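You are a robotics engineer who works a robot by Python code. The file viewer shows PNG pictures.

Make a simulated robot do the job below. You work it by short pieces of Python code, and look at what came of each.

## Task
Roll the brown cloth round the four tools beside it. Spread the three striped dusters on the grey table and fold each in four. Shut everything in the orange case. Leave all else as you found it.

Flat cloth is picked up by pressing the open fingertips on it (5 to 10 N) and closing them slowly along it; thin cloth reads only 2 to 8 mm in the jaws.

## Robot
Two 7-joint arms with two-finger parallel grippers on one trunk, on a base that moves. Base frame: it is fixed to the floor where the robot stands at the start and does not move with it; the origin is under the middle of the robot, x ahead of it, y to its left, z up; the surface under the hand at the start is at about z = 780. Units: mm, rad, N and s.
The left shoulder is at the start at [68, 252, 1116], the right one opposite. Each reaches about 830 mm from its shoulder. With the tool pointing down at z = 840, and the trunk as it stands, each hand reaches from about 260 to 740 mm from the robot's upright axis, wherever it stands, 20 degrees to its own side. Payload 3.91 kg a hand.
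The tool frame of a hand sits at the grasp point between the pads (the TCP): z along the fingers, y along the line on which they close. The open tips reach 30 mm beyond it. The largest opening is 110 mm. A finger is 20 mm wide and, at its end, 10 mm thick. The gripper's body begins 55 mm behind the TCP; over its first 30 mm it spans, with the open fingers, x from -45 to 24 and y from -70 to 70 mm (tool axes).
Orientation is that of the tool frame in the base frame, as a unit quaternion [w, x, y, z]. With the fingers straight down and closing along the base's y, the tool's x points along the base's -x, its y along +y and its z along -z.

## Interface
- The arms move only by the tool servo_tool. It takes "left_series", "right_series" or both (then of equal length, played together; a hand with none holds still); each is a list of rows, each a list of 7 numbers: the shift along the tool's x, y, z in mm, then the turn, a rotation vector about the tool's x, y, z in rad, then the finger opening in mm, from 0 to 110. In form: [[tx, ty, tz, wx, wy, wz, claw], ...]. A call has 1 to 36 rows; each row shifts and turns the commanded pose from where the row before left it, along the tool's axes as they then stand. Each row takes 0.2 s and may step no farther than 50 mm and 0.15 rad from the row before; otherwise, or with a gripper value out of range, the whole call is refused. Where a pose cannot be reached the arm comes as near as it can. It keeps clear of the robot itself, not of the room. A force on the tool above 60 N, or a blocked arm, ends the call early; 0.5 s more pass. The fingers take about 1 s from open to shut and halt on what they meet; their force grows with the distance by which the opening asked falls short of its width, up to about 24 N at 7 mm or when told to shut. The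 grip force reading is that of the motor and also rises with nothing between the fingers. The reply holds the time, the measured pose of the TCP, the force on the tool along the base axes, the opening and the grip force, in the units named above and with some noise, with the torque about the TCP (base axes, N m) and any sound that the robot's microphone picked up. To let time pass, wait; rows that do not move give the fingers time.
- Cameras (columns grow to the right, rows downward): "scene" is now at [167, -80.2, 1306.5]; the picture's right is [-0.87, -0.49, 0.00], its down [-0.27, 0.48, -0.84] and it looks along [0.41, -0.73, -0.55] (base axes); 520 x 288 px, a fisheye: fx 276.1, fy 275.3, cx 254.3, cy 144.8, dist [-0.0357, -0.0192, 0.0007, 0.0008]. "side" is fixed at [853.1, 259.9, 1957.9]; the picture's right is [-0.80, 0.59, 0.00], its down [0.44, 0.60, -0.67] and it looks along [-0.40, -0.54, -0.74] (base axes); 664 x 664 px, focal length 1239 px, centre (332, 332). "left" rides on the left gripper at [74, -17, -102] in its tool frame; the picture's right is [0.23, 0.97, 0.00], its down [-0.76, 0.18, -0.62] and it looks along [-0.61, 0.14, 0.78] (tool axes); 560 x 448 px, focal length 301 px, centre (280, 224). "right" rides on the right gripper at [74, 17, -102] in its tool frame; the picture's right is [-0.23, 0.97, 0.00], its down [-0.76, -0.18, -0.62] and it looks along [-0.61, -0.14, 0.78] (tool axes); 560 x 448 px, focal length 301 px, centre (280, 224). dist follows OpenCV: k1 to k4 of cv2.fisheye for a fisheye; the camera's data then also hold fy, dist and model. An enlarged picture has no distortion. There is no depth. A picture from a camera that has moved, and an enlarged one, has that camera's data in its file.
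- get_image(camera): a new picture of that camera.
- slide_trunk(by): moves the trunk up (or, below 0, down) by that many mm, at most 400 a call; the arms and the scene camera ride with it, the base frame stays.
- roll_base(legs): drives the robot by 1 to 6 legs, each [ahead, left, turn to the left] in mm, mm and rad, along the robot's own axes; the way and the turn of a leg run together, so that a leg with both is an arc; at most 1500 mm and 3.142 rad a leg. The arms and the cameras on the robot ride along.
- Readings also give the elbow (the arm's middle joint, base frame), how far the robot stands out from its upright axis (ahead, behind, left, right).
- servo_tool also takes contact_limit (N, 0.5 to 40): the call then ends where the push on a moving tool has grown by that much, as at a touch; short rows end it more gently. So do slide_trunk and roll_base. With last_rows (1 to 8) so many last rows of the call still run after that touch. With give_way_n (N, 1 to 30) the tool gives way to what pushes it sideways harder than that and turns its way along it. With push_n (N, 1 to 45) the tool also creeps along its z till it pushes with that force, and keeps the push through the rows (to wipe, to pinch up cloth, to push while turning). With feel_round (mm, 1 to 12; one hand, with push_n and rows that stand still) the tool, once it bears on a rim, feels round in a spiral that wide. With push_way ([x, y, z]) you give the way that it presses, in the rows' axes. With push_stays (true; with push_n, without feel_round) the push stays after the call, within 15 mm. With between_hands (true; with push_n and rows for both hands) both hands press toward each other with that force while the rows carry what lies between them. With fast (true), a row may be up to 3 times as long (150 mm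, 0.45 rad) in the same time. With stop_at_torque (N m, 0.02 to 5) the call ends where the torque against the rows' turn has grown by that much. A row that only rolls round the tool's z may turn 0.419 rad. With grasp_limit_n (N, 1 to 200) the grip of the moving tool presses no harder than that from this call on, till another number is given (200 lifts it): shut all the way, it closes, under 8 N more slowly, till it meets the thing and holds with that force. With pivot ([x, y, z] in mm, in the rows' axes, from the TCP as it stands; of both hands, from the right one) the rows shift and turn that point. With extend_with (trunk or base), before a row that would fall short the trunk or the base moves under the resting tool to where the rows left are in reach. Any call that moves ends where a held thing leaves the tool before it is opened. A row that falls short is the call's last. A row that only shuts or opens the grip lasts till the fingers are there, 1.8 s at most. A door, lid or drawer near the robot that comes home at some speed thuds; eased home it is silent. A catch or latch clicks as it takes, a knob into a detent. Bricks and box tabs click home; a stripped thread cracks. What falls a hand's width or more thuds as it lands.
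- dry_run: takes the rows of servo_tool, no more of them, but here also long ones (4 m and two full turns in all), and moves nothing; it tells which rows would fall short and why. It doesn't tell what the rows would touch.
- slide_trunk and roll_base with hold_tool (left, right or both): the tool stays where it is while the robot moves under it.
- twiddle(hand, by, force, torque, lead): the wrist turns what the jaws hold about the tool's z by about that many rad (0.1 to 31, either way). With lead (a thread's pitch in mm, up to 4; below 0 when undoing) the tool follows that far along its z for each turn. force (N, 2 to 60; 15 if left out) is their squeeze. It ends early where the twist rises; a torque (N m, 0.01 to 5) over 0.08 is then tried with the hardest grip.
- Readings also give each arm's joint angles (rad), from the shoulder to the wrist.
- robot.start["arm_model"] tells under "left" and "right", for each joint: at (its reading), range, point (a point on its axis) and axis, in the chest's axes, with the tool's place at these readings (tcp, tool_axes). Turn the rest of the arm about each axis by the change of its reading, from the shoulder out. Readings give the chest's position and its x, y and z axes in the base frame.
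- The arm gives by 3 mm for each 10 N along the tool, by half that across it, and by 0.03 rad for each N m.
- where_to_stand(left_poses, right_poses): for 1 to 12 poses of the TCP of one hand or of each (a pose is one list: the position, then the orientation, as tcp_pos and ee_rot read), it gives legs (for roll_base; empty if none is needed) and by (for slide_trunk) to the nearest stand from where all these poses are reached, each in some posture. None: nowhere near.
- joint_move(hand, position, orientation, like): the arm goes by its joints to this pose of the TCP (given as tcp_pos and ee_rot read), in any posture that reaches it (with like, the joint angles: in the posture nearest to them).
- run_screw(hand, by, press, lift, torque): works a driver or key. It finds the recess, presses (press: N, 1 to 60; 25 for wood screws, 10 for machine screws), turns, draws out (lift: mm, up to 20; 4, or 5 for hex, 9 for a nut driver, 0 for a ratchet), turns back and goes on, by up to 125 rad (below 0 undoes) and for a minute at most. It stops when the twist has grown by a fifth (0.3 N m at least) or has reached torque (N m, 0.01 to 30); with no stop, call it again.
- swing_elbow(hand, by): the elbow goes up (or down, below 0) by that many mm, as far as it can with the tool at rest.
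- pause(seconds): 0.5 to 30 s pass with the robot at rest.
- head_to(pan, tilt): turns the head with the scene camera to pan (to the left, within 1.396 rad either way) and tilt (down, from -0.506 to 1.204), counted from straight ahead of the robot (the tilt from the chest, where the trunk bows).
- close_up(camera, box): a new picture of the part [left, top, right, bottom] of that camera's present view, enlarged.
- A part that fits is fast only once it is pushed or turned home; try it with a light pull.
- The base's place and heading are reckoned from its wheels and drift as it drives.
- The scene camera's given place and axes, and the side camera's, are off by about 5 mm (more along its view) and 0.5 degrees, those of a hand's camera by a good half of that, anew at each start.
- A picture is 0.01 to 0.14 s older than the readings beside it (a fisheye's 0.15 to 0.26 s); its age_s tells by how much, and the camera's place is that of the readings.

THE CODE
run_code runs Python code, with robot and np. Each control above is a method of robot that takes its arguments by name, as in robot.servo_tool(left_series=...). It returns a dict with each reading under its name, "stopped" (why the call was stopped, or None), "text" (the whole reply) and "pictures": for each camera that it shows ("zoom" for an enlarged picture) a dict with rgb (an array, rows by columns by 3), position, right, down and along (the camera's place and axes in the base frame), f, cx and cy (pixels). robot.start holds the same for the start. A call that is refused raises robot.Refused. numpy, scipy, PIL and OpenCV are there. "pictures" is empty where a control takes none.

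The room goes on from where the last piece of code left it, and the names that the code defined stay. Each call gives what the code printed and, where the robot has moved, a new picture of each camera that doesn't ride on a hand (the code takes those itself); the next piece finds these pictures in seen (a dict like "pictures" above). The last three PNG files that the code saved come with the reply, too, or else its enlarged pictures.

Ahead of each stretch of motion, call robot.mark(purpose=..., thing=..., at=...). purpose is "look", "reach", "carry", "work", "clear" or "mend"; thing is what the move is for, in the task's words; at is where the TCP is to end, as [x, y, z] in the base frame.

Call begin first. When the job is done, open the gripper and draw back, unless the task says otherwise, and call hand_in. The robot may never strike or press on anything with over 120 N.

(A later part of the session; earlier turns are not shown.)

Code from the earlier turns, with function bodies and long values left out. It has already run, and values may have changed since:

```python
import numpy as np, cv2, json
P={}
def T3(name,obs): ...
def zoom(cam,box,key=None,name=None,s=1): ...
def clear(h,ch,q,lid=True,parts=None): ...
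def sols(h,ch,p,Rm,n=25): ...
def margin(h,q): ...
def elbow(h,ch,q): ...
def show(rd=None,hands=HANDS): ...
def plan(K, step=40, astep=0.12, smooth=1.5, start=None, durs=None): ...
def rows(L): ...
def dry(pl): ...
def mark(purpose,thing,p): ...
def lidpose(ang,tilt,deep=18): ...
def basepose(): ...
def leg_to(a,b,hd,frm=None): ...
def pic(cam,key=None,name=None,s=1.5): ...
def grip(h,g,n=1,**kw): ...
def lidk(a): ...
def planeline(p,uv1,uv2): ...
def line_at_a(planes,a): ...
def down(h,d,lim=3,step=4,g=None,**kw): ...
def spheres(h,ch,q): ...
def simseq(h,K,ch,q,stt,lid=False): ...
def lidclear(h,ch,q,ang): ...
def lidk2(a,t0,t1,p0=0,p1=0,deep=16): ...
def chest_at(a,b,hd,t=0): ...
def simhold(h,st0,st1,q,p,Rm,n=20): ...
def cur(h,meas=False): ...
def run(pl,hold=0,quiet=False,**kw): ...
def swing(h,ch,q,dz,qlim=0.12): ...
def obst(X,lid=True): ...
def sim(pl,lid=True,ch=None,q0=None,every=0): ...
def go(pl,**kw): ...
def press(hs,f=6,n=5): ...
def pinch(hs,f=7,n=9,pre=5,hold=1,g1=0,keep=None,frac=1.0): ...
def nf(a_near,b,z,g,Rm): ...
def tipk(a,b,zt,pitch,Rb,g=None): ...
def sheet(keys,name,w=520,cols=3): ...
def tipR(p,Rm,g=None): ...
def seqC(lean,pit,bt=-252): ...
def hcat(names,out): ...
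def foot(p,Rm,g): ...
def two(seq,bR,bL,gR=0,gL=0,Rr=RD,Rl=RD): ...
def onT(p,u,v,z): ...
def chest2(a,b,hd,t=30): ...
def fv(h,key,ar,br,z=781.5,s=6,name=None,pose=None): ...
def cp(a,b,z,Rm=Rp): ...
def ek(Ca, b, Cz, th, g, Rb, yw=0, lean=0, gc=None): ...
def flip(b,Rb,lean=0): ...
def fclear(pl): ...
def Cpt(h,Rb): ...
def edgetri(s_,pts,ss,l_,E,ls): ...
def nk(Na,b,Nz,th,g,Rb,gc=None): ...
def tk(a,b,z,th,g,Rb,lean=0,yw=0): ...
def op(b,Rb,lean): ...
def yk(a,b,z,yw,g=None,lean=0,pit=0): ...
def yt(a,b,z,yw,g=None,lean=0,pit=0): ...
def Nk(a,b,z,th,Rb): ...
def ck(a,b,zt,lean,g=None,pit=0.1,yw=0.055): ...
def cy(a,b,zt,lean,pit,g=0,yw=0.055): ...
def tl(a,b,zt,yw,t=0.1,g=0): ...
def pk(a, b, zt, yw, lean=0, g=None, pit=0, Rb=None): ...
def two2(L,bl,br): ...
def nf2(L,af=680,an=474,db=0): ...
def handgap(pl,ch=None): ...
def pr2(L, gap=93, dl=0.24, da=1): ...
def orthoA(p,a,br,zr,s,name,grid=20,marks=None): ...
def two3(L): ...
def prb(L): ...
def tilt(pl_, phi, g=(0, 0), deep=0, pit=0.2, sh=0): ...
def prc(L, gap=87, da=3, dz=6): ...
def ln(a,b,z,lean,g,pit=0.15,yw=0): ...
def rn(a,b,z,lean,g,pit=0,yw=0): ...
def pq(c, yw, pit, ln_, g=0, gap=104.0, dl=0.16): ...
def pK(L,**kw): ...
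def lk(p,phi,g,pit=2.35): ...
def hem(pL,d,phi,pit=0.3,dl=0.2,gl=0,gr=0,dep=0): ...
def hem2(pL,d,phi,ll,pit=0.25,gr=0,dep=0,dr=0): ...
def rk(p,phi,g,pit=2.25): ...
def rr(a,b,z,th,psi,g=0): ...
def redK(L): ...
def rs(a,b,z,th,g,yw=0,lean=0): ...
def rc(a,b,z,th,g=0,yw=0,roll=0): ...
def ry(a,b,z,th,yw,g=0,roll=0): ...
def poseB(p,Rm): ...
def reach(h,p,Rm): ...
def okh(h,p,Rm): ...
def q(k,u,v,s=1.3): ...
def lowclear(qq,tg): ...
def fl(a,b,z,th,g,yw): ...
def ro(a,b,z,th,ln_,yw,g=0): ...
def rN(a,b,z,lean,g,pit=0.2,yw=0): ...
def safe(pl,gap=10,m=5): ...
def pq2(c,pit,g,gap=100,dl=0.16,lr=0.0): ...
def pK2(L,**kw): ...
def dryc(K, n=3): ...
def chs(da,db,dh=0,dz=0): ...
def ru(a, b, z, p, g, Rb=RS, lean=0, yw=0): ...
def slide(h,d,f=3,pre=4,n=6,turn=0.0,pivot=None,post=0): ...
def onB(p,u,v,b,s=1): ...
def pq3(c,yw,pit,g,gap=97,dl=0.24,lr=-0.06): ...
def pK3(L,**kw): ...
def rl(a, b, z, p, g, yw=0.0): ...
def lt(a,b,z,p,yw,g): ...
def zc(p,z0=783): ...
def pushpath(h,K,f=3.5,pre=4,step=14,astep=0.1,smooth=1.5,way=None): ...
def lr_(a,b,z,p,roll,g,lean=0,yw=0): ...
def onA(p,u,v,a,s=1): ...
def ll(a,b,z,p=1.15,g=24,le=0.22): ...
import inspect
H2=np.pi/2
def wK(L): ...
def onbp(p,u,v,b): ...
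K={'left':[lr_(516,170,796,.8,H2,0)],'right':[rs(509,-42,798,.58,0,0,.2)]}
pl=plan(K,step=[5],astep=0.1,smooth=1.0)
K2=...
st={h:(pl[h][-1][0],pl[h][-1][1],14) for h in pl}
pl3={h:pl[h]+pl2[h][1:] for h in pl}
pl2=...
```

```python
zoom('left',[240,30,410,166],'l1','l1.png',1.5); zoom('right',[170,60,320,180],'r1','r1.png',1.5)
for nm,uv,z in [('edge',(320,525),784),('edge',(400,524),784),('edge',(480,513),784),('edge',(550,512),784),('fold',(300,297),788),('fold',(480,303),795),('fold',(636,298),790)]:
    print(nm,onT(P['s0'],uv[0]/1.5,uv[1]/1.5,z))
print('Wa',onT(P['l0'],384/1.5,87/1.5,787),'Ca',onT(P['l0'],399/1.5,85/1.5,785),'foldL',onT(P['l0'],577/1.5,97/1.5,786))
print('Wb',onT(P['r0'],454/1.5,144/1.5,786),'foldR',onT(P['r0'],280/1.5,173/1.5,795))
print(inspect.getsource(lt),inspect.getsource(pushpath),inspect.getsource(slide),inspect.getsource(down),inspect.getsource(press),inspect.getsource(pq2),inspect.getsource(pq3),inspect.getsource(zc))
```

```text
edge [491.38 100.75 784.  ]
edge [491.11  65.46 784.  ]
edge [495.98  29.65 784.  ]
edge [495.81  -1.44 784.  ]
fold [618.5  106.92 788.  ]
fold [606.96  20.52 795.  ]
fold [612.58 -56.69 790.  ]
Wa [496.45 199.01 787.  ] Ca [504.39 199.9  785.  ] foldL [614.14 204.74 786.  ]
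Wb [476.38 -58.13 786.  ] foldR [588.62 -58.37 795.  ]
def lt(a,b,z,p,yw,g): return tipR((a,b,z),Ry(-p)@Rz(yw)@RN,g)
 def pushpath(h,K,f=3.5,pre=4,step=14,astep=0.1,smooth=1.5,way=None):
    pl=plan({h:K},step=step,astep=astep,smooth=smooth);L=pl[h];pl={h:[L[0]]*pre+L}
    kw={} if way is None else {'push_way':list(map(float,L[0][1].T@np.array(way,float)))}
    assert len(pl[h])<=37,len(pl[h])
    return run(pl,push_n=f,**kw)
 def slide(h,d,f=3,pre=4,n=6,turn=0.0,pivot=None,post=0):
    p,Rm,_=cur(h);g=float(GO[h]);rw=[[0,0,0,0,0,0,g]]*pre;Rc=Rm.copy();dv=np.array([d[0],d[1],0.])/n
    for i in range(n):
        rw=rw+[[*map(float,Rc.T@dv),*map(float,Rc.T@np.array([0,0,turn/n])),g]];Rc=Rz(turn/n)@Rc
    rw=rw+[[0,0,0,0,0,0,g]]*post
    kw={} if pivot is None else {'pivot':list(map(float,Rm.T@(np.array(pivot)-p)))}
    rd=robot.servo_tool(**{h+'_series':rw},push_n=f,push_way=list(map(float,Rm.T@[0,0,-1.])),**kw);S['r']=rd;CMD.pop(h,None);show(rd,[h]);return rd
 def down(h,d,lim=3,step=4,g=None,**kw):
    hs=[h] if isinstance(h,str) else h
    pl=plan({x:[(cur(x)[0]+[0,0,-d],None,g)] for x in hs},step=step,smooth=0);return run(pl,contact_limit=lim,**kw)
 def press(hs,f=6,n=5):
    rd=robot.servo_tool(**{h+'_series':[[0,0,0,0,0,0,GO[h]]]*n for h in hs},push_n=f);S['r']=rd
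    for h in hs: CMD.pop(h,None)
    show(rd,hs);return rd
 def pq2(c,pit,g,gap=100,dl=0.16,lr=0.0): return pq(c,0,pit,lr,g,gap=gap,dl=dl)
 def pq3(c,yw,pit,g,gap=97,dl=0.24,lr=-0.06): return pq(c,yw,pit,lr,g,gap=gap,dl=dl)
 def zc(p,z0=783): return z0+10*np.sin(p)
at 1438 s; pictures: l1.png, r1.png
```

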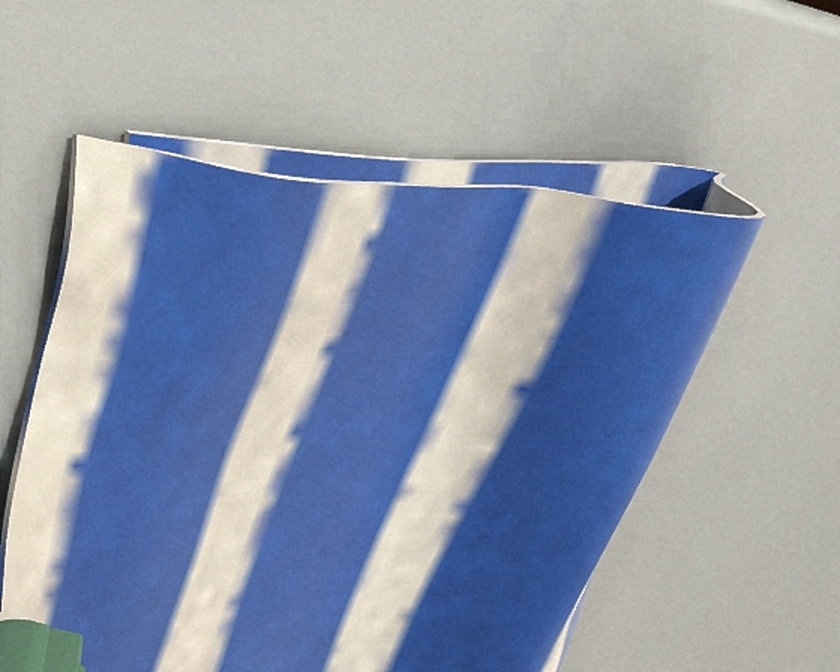

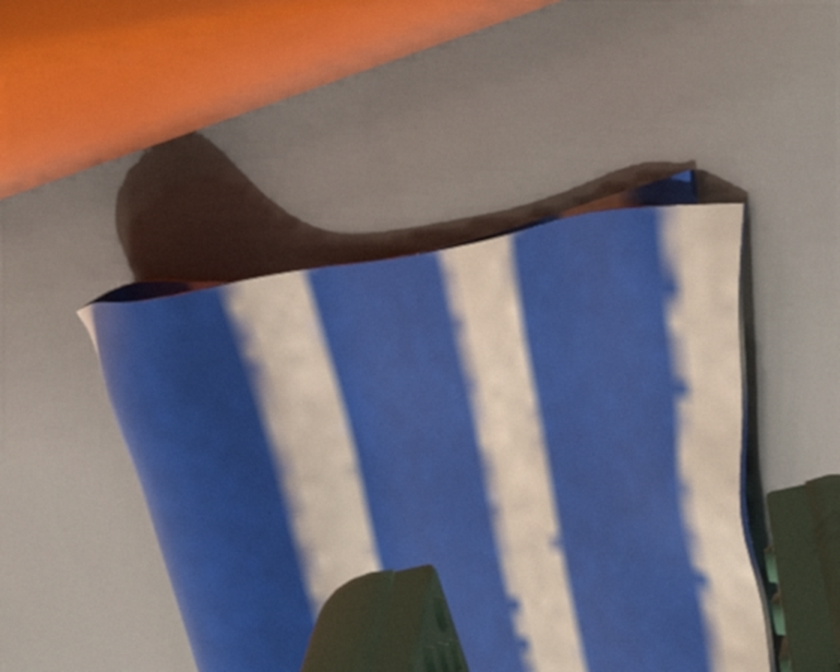

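```python
K={'left':[lt(515,120,842,0.3,H2,46),lt(547,80,818,0.04,H2,56),lt(549,76,800,0.0,H2,56),lt(549,76,786,0.0,H2,56)],
   'right':[rs(405,-10,858,.72,36,0,.08),rs(378,18,825,.9,44,0,0),rs(372,24,795,1.0,50,0,-.05),rs(372,26,778,1.05,52,0,-.06)]}
pl=plan(K,step=[30,24,14,8],astep=0.12,smooth=1.3)
if safe(pl,m=12):
    mark('reach','blue duster',K['left'][-1][0])
    run(pl,hold=1)
    pic('left','l0','l0.png')
    zoom('scene',[195,70,345,190],'s0','s0.png',1.5)
```

```text
sim left worst (90, 'table', 'body', 12) arm (137, 'caseL', 'wrist', 12) ok True q [1.73, 0.23, -1.52, 1.32, 1.29, -1.48, -0.29]
 sim right worst (77, 'caseL', 'body', 0) arm (113, 'lid', 'elbow', 0) ok True q [1.69, 0.26, -2.32, 2.26, -0.18, -1.78, 0.57]
 hand gap (51, 0, 'wrist', 'wrist')
dry 12 rows: every row is in reach
SAFE
t 1441.2 stopped: None | base [  4.58 138.34] -0.181 chest z 1149.0
  left p [549.11  75.39 816.  ] z [0.0, -0.0, -1.0] x [-0.0, 1.0, -0.0] F [-0.29  0.21 -0.1 ] op 55.2 gf 0.0 el [ 433.84  359.15 1039.9 ] q [1.72, 0.22, -1.51, 1.32, 1.27, -1.49, -0.28]
  right p [345.89  24.09 793.9 ] z [0.86, 0.06, -0.5] x [0.05, -1.0, -0.03] F [-0.46  0.36 -0.2 ] op 49.9 gf 0.1 el [ 289.   -259.28  989.1 ] q [1.6, 0.33, -2.22, 2.27, -0.24, -1.75, 0.45]
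   * left joints allow a turn about the tool's z of [2.618, -3.84]
   * right joints allow a turn about the tool's z of [4.014, -3.84]
   * stops so far 1
at 1441 s; pictures: scene, side, l0.png, s0.png
```

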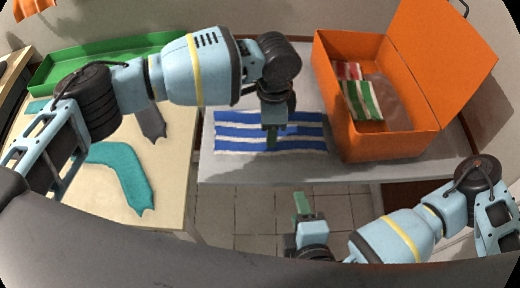

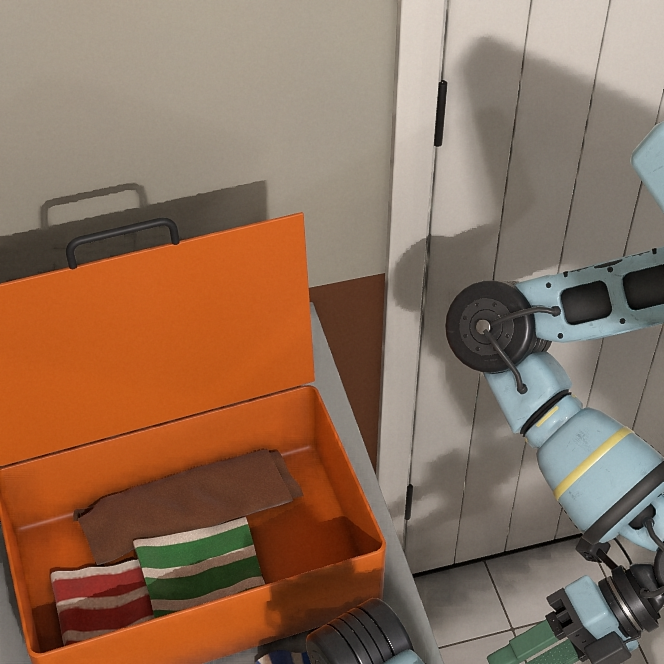

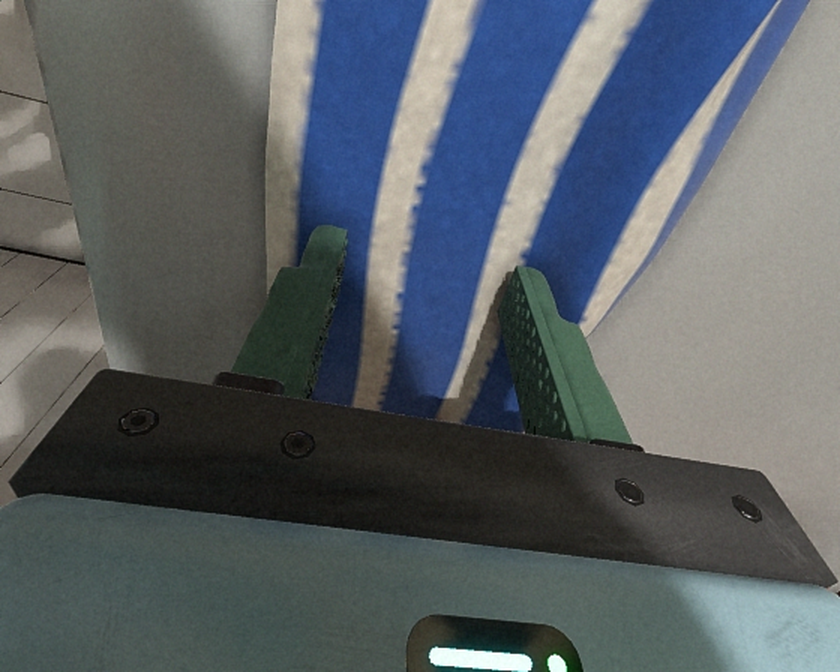

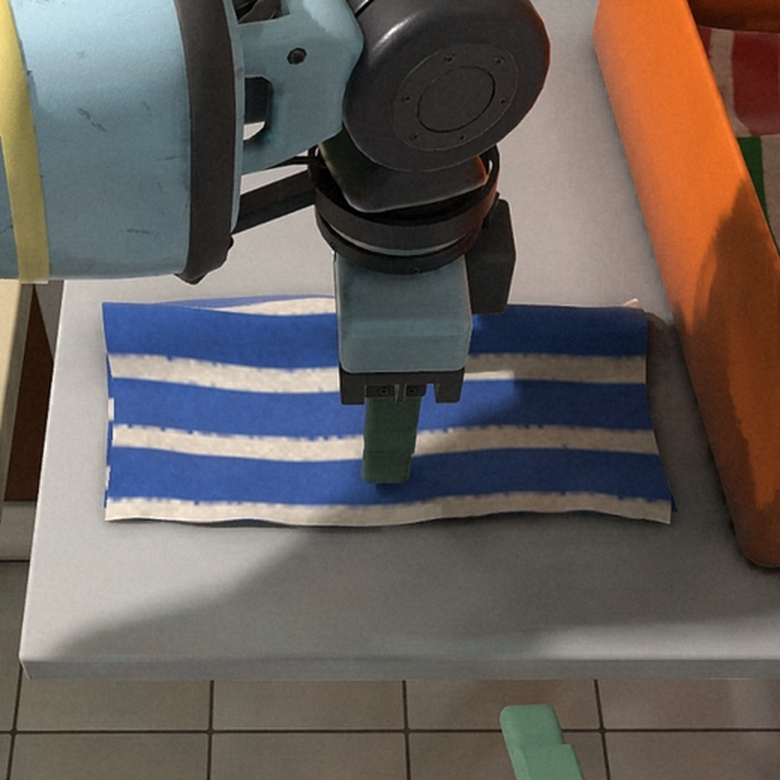

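```python
K=[lt(550,78,786,0,0.8,56),lt(543,78,786,0,0.2,56),lt(535,77,786,0,0.0,56)]
pl=plan({'left':K},step=14,astep=0.1,smooth=1.5)
if safe(pl,m=12):
    mark('work','blue duster',K[-1][0])
    pushpath('left',K,f=3.5,pre=4,step=8,astep=0.1)
    pic('right','r0','r0.png')
    zoom('scene',[195,70,345,210],'s0','s0.png',1.5)
```

```text
sim left worst (86, 'caseL', 'body', 11) arm (136, 'caseL', 'wrist', 0) ok True q [1.79, 0.24, -1.62, 1.39, 1.35, -1.42, -1.8]
dry 18 rows: every row is in reach
SAFE
t 1446.0 stopped: None | base [  4.58 138.34] -0.181 chest z 1149.0
  left p [535.41  77.67 809.6 ] z [-0.0, 0.0, -1.0] x [1.0, 0.0, -0.0] F [ 0.22 -0.02  4.7 ] op 55.2 gf 0.0 el [ 435.66  365.62 1047.  ] q [1.75, 0.24, -1.58, 1.37, 1.32, -1.44, -1.81]
   * left joints allow a turn about the tool's z of [1.222, -5.411]
   * stops so far 1
at 1446 s; pictures: scene, side, r0.png, s0.png
```

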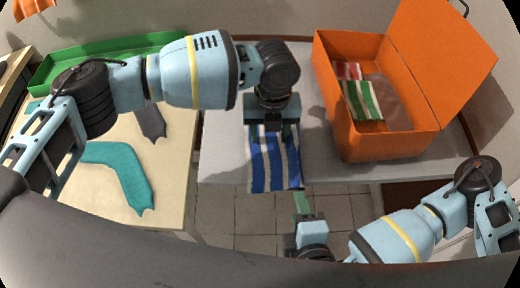

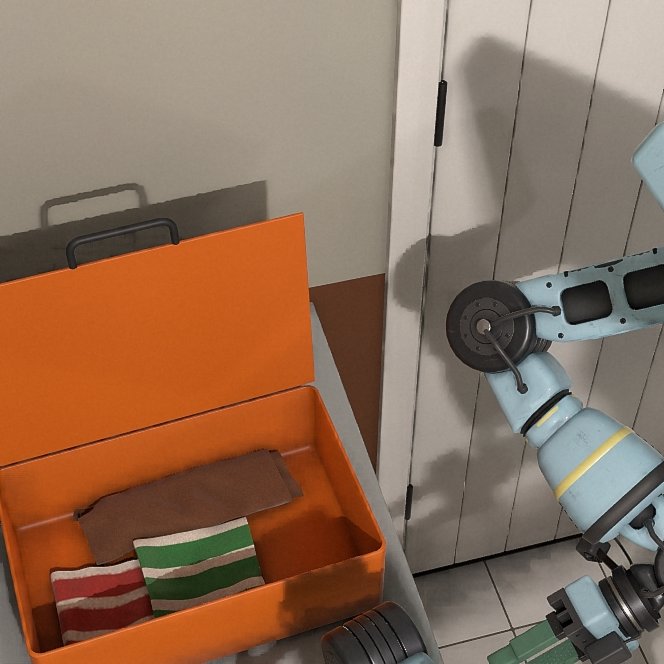

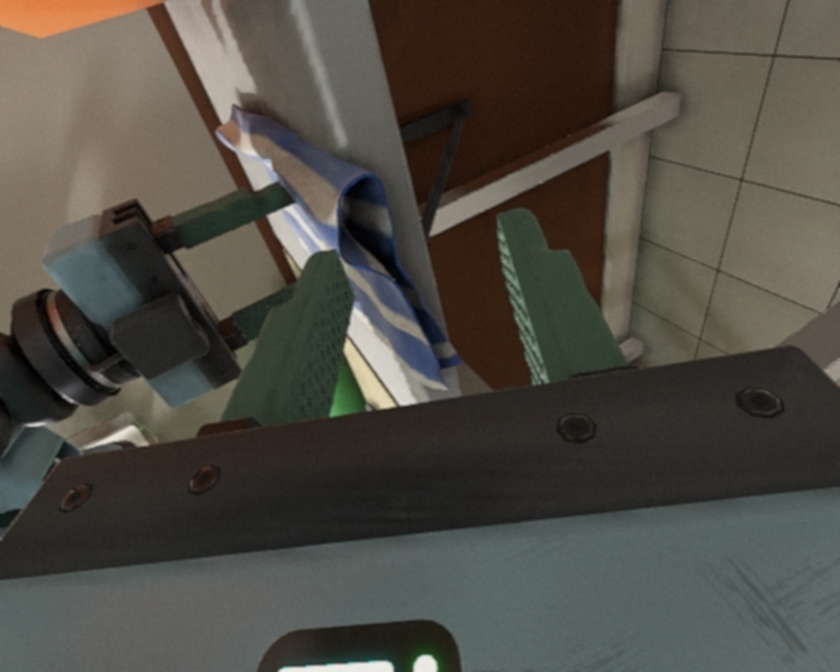

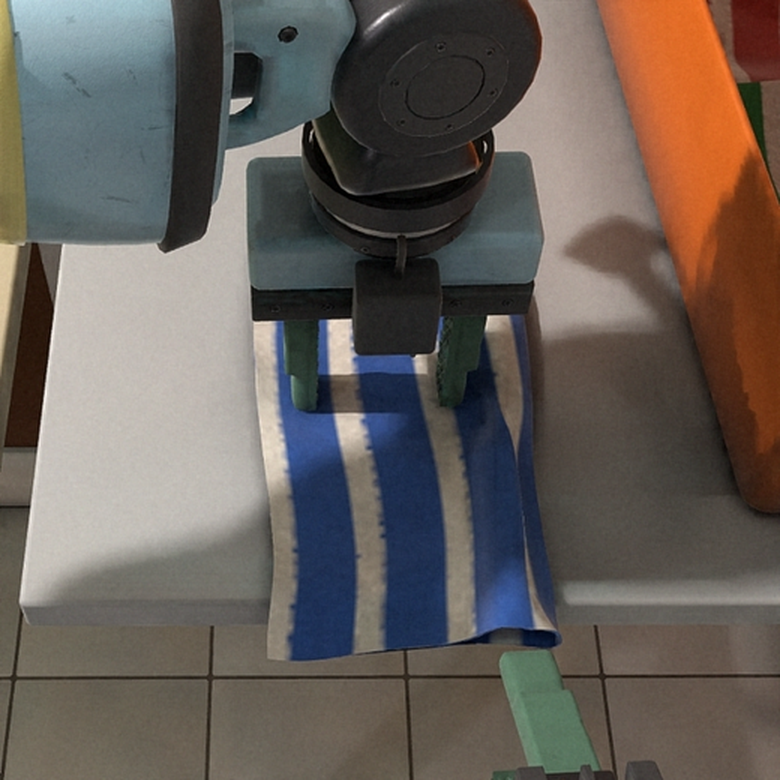

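```python
zoom('right',[200,90,340,280],'r1','r1.png',1.5); pic('left','l0','l0.png')
zoom('scene',[240,160,315,205],'s1','s1.png',1.6)
for nm,uv,z in [('L',(268,658),779),('mid',(400,651),781),('R',(561,640),781),('Rtop',(553,631),800),('edge',(200,607),780),('edge',(640,603),780),('Lside',(262,450),784),('Rside',(535,450),784)]:
    print(nm,onT(P['s0'],uv[0]/1.5,uv[1]/1.5,z))
```

```text
L [405.92 124.55 779.  ]
mid [406.96  70.51 781.  ]
R [410.33   4.07 781.  ]
Rtop [406.11  10.84 800.  ]
edge [428.85 152.75 780.  ]
edge [426.63 -31.28 780.  ]
Lside [502.61 126.35 784.  ]
Rside [499.95   4.88 784.  ]
at 1446 s; pictures: r1.png, l0.png, s1.png
```

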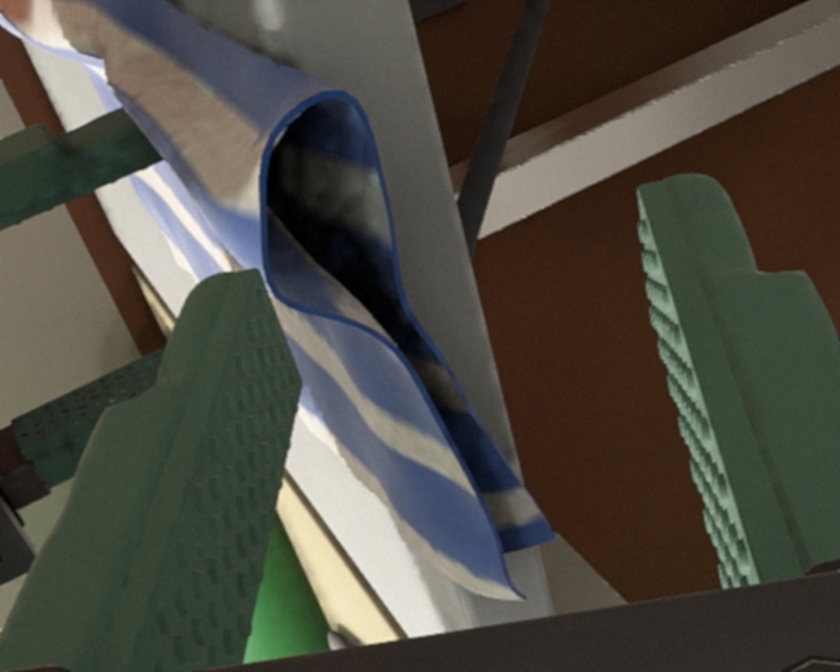

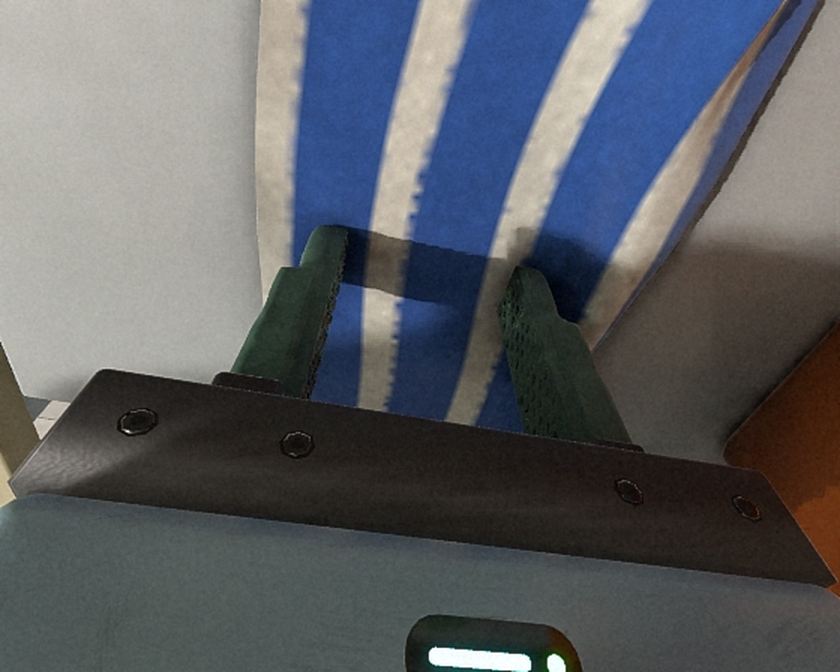

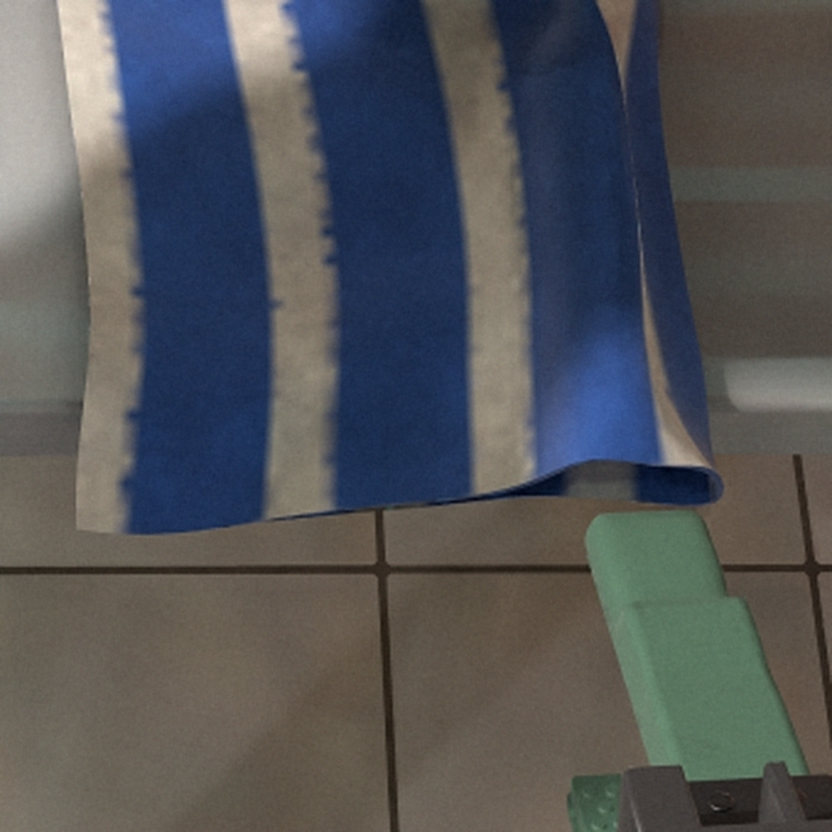

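```python
T3('Wb',[q('r1',523,597,1.5),q('s1',77,528,1.6)])
mark('work','blue duster',cur('left')[0]+[-6,0,0])
slide('left',(-6.5,0),f=3.5,pre=1,n=3)
Lq=pq2((388,68,772),1.0,46,gap=96,dl=0.24,lr=-0.06)
print(Lq)
K={'left':[lt(528,78,812,0.0,0.0,56),lr_(490,110,850,0.3,0.55,52,0.1),lr_(425,128,845,0.65,1.15,48,0.2),lr_(386,120,808,0.92,H2,46,0.24),Lq[0]],
   'right':[(None,),(None,),(None,),rs(376,22,777,1.03,50,0,-.06),Lq[1]]}
pl=plan(K,step=[14,28,28,24,14],astep=0.13,smooth=1.4)
ok=safe(pl,m=12)
```

```text
Wb [408.56 126.62 767.1 ] [2.8 2.8]
t 1447.2 stopped: None | base [  4.58 138.34] -0.181 chest z 1149.0
  left p [529.41  77.43 809.3 ] z [-0.0, 0.01, -1.0] x [1.0, -0.0, -0.0] F [ 0.36 -0.4   4.1 ] op 55.2 gf 0.1 el [ 435.4   366.59 1046.2 ] q [1.75, 0.24, -1.58, 1.4, 1.31, -1.45, -1.79]
   * left joints allow a turn about the tool's z of [1.222, -5.236]
   * stops so far 1
((array([364.36, 121.37, 787.95]), array([[ 0.15,  0.54,  0.83],
       [ 0.98,  0.  , -0.18],
       [-0.1 ,  0.84, -0.53]]), 46), (array([361.6 ,  18.2 , 788.18]), array([[ 0.05, -0.54,  0.84],
       [-1.  ,  0.  ,  0.06],
       [-0.03, -0.84, -0.54]]), 46))
 sim left worst (50, 'cream', 'cam', 20) arm (65, 'cream', 'fore', 20) ok True q [1.28, 0.37, -1.89, 2.2, -0.32, -1.86, 0.31]
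 sim right worst (115, 'table', 'body', 20) arm (135, 'lid', 'elbow', 19) ok True q [1.63, 0.36, -2.2, 2.24, -0.17, -1.66, 0.45]
 hand gap (12, 20, 'body', 'body')
dry 20 rows: every row is in reach
SAFE
at 1447 s; pictures: scene, side
```

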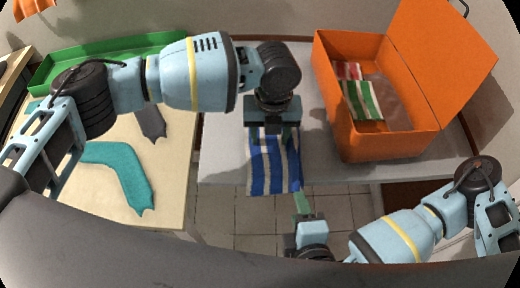

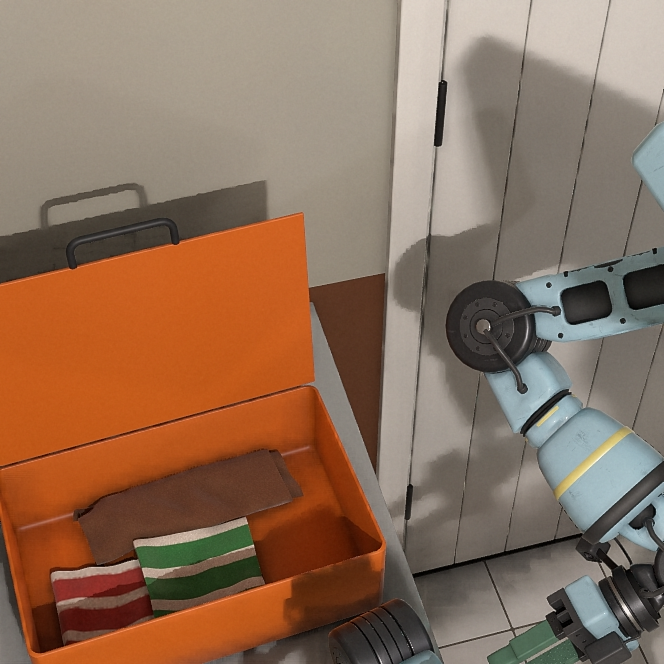

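```python
def LL(a,b,z,p,g,le=0.18):
    t=np.array([a,b,z])+g/2*np.array([np.cos(p),0,np.sin(p)]); return lr_(*t,p,H2,g,le)
def RL(a,b,z,p,g,le=-0.06):
    t=np.array([a,b,z])+g/2*np.array([np.cos(p),0,np.sin(p)]); return rs(*t,p,g,0,le)
K={'left':[lt(528,78,812,0.0,0.0,56),lr_(490,110,852,0.3,0.55,54,0.1),lr_(425,126,848,0.65,1.15,54,0.18),lr_(388,119,812,0.92,H2,56,0.18),LL(372,116,748,1.0,60),LL(392,116,743,1.0,62)],
   'right':[(None,),(None,),(None,),RL(366,22,753,1.12,58),RL(376,19,752,1.2,60),RL(395,19,752,1.22,60)]}
pl=plan(K,step=[14,28,28,24,18,12],astep=0.13,smooth=1.4)
if safe(pl,m=12):
    mark('reach','blue duster',K['left'][-1][0])
    run(pl,hold=1)
    zoom('right',[160,50,400,280],'r1','r1.png',1.4); zoom('left',[160,50,400,280],'l1','l1.png',1.4)
    zoom('scene',[230,90,330,210],'s1','s1.png',1.5)
```

```text
sim left worst (36, 'cream', 'cam', 22) arm (59, 'cream', 'fore', 22) ok True q [1.34, 0.38, -1.91, 2.17, -0.27, -1.81, 0.35]
 sim right worst (107, 'table', 'body', 22) arm (137, 'lid', 'elbow', 21) ok True q [1.61, 0.32, -2.28, 2.15, -0.4, -1.74, 0.5]
 hand gap (17, 22, 'body', 'body')
dry 22 rows: every row is in reach
SAFE
t 1452.1 stopped: None | base [  4.58 138.34] -0.181 chest z 1149.3
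  left p [383.41 121.03 785.4 ] z [0.83, -0.18, -0.54] x [0.15, 0.98, -0.1] F [ 1.82  1.12 -0.5 ] op 61.2 gf 0.0 el [363.45 429.01 924.1 ] q [1.32, 0.39, -1.88, 2.17, -0.28, -1.81, 0.33]
  right p [377.68  17.55 790.2 ] z [0.94, 0.06, -0.34] x [0.06, -1.0, -0.02] F [-0.57  0.1  -0.2 ] op 59.1 gf 0.1 el [ 249.32 -281.84  953.2 ] q [1.44, 0.43, -2.1, 2.15, -0.52, -1.64, 0.31]
   * left joints allow a turn about the tool's z of [4.189, -3.665]
   * right joints allow a turn about the tool's z of [4.014, -3.84]
   * stops so far 1
at 1452 s; pictures: scene, side, r1.png, l1.png, s1.png
```

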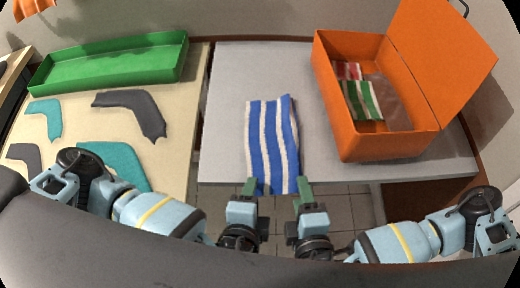

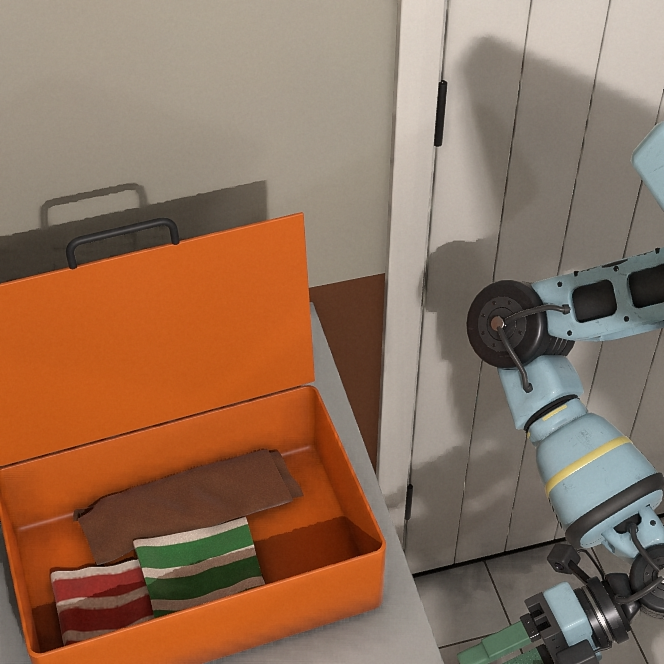

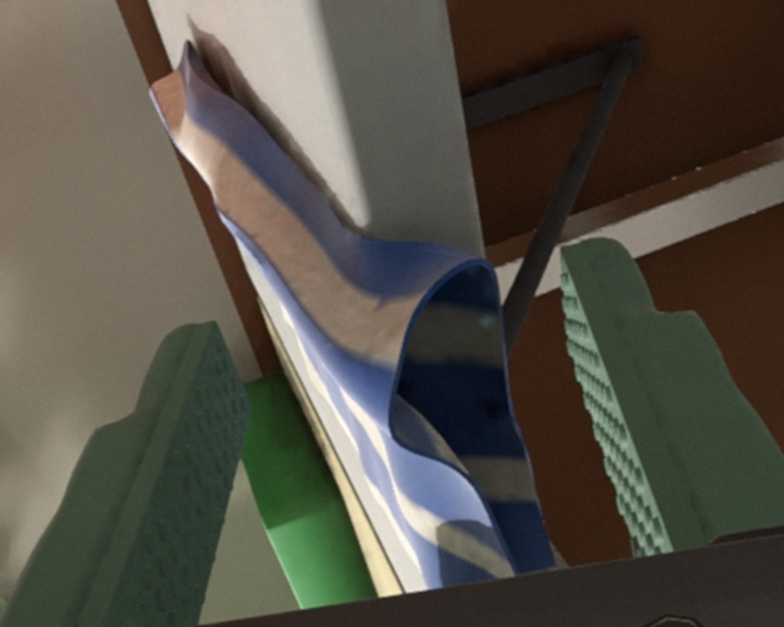

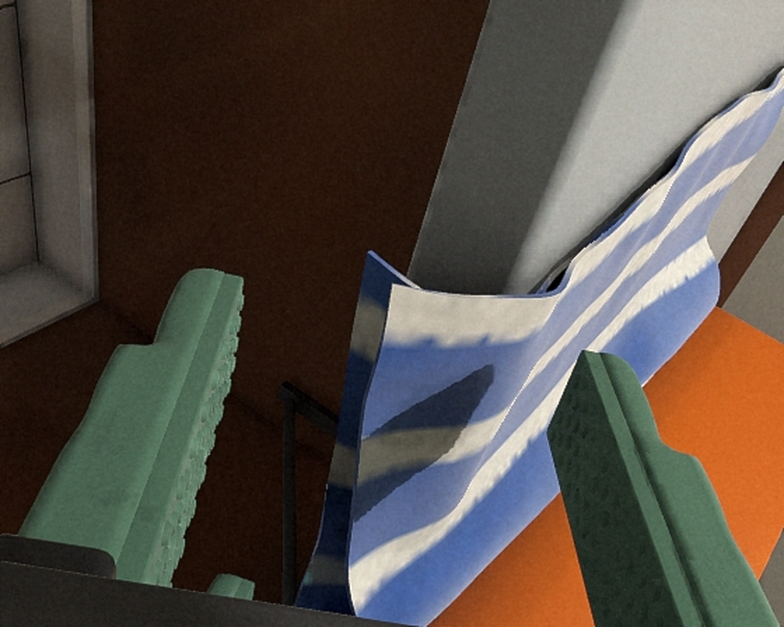

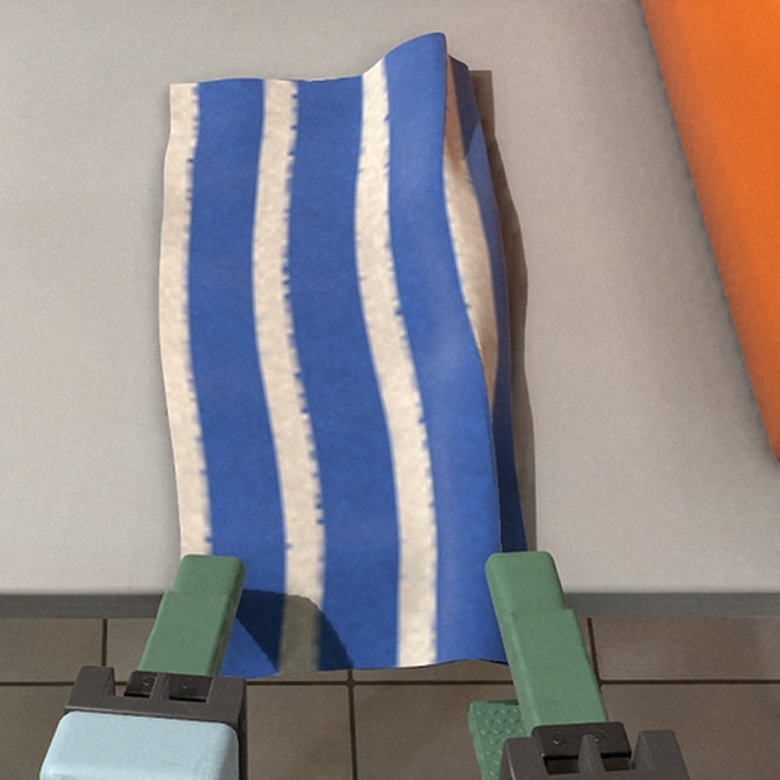

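```python
for nm,uv,z in [('Lside',(180,540),784),('Rside',(526,540),784),('lfing',(213,556),797),('rfing',(519,552),812),('end mid',(330,671),768),('end r',(500,663),772),('farL',(170,84),786),('farR',(470,70),784)]:
    print(nm,onT(P['s1'],uv[0]/1.5,uv[1]/1.5,z))
for uv,b in [((392,285),127),((370,252),119),((555,292),127)]:
    print('l',uv,onbp(P['l1'],uv[0]/1.4,uv[1]/1.4,b))
for uv,b in [((480,260),6),((400,370),15),((395,435),30),((503,340),22),((360,238),6)]:
    print('r',uv,onbp(P['r1'],uv[0]/1.4,uv[1]/1.4,b))
```

```text
Lside [446.85 122.82 784.  ]
Rside [444.29   7.09 784.  ]
lfing [434.33 111.97 797.  ]
rfing [426.27  15.67 812.  ]
end mid [405.75  74.05 768.  ]
end r [405.67  18.43 772.  ]
farL [647.24 124.92 786.  ]
farR [653.81   4.64 784.  ]
l (392, 285) [408.5 127.  765.6]
l (370, 252) [423.88 119.   751.47]
l (555, 292) [432.93 127.   786.88]
r (480, 260) [400.88   6.   761.15]
r (400, 370) [392.77  15.   781.74]
r (395, 435) [395.95  30.   785.18]
r (503, 340) [398.92  22.   760.22]
r (360, 238) [426.1    6.   774.94]
at 1452 s; pictures: none, as the robot has not moved
```

```python
K={'left':[LL(421,115,743,1.0,60),LL(421,115,760,1.0,44),LL(419.5,115,775,1.0,26),LL(419,115,780,1.0,15),LL(419,115,782,1.0,9)],
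   'right':[RL(421,20,748,1.22,66),RL(421,20,762,1.22,50),RL(419.5,20,776,1.22,31),RL(419,20,780,1.22,18),RL(419,20,782,1.22,10)]}
pl=plan(K,step=[14,6,5,3,2],astep=0.13,smooth=1.0)
if safe(pl,m=12):
    mark('reach','blue duster',K['left'][-1][0])
    run(pl,hold=1)
    zoom('right',[200,90,360,220],'r1','r1.png',1.4); zoom('left',[200,90,360,220],'l1','l1.png',1.4)
    zoom('scene',[240,150,320,210],'s1','s1.png',1.5)
```

```text
sim left worst (27, 'cream', 'cam', 3) arm (54, 'cream', 'fore', 3) ok True q [1.35, 0.4, -1.85, 2.19, -0.24, -1.81, 0.3]
 sim right worst (84, 'table', 'body', 3) arm (150, 'table', 'fore', 3) ok True q [1.47, 0.43, -2.07, 2.14, -0.49, -1.62, 0.31]
 hand gap (15, 3, 'body', 'body')
dry 10 rows: every row is in reach
SAFE
t 1455.4 stopped: None | base [  4.58 138.34] -0.181 chest z 1149.3
  left p [396.55 120.24 802.2 ] z [0.83, -0.18, -0.53] x [0.15, 0.98, -0.1] F [ 1.74  1.62 -0.4 ] op 8.3 gf 0.0 el [371.83 432.3  935.1 ] q [1.36, 0.4, -1.86, 2.2, -0.24, -1.8, 0.3]
  right p [392.27  18.28 796.8 ] z [0.94, 0.06, -0.34] x [0.06, -1.0, -0.02] F [-0.68  0.38 -0.4 ] op 9.2 gf 0.7 el [ 256.03 -282.6   960.9 ] q [1.47, 0.43, -2.08, 2.14, -0.48, -1.62, 0.31]
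   * left joints allow a turn about the tool's z of [4.189, -3.665]
   * right joints allow a turn about the tool's z of [4.014, -3.84]
   * stops so far 1
at 1455 s; pictures: scene, side, r1.png, l1.png, s1.png
```

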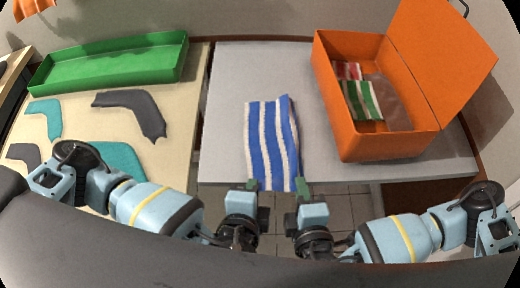

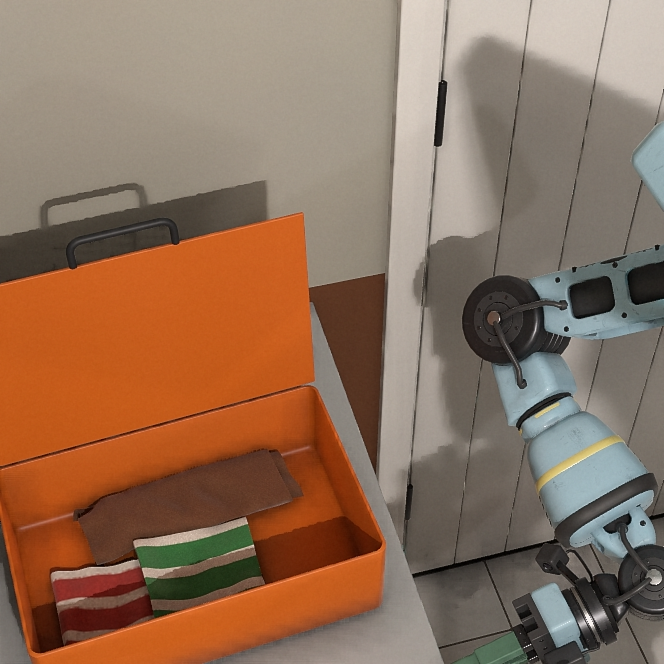

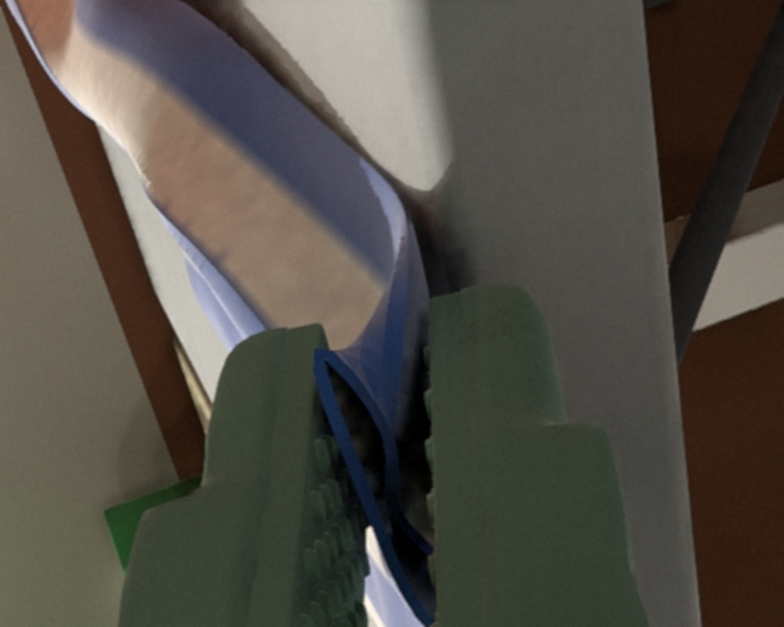

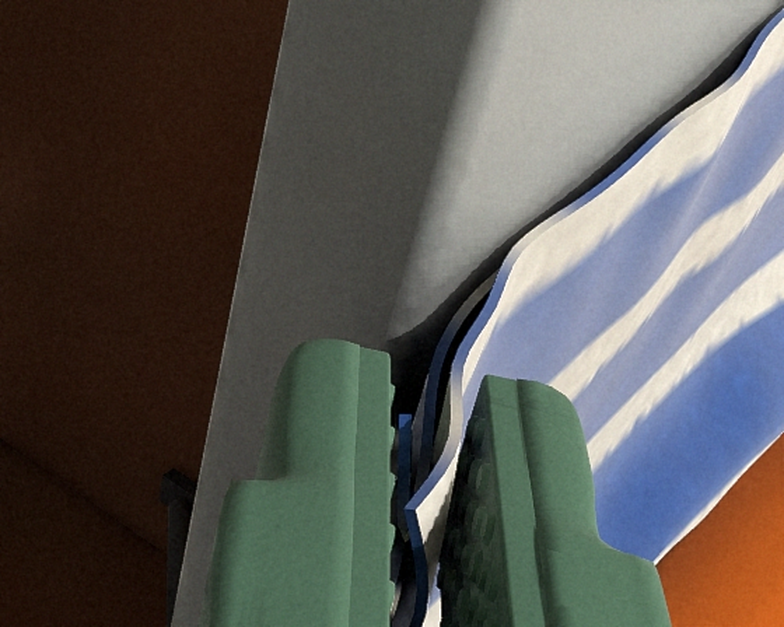

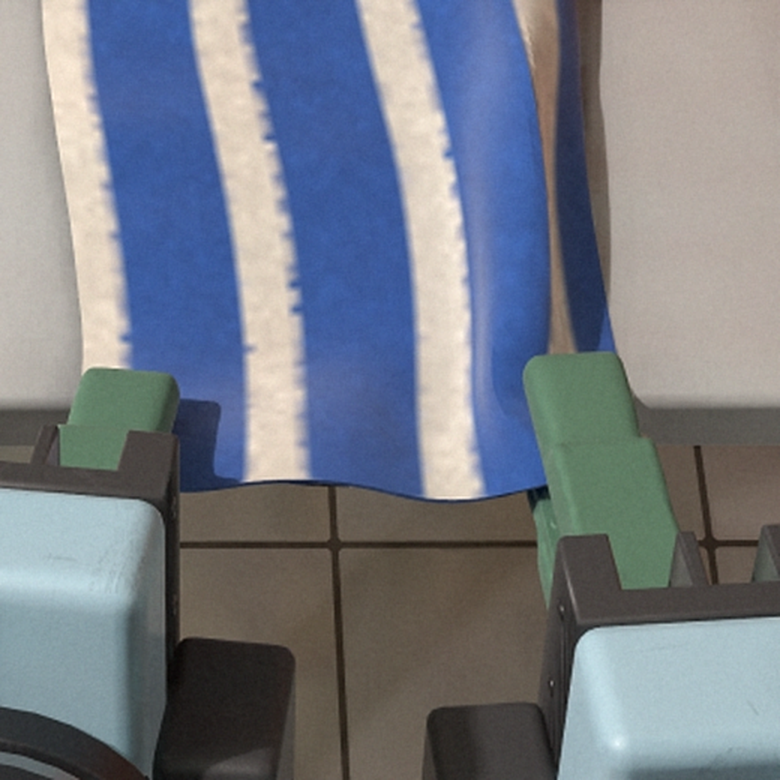

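```python
K={'left':[LL(420,115,783,1.0,0)],'right':[RL(420.5,20,783,1.22,0)]}
pl=plan(K,step=[1.5],astep=0.13,smooth=0.5)
for h in pl:
    for i in range(1,len(pl[h])):
        p_,R_,g_=pl[h][i]; pl[h][i]=(p_,R_,0.0)
if safe(pl,m=12):
    mark('reach','blue duster',K['left'][-1][0])
    run(pl,hold=3)
    zoom('right',[220,110,320,210],'r1','r1.png',1.4); zoom('left',[230,120,340,220],'l1','l1.png',1.4)
```

```text
sim left worst (42, 'cream', 'cam', 2) arm (66, 'cream', 'fore', 2) ok True q [1.35, 0.4, -1.86, 2.19, -0.24, -1.8, 0.31]
 sim right worst (95, 'table', 'body', 1) arm (157, 'table', 'fore', 3) ok True q [1.47, 0.43, -2.08, 2.13, -0.49, -1.61, 0.32]
 hand gap (18, 3, 'body', 'body')
dry 3 rows: every row is in reach
SAFE
t 1456.7 stopped: None | base [  4.58 138.34] -0.181 chest z 1149.3
  left p [395.55 120.61 798.8 ] z [0.83, -0.18, -0.53] x [0.15, 0.98, -0.1] F [1.87 1.56 1.6 ] op 3.5 gf 16.9 el [370.87 431.72 932.8 ] q [1.35, 0.4, -1.86, 2.19, -0.25, -1.8, 0.31]
  right p [392.55  18.39 793.1 ] z [0.94, 0.06, -0.34] x [0.06, -1.0, -0.02] F [-0.59  0.42 -0.3 ] op 3.0 gf 24.1 el [ 254.74 -282.02  959.1 ] q [1.46, 0.43, -2.08, 2.13, -0.49, -1.61, 0.32]
   * left_mean force [2.08, 0.66, 1.51]
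   * right_mean force [-0.48, 0.71, -0.43]
   * left joints allow a turn about the tool's z of [4.189, -3.665]
   * right joints allow a turn about the tool's z of [4.014, -3.84]
   * stops so far 1
at 1457 s; pictures: scene, side, r1.png, l1.png
```

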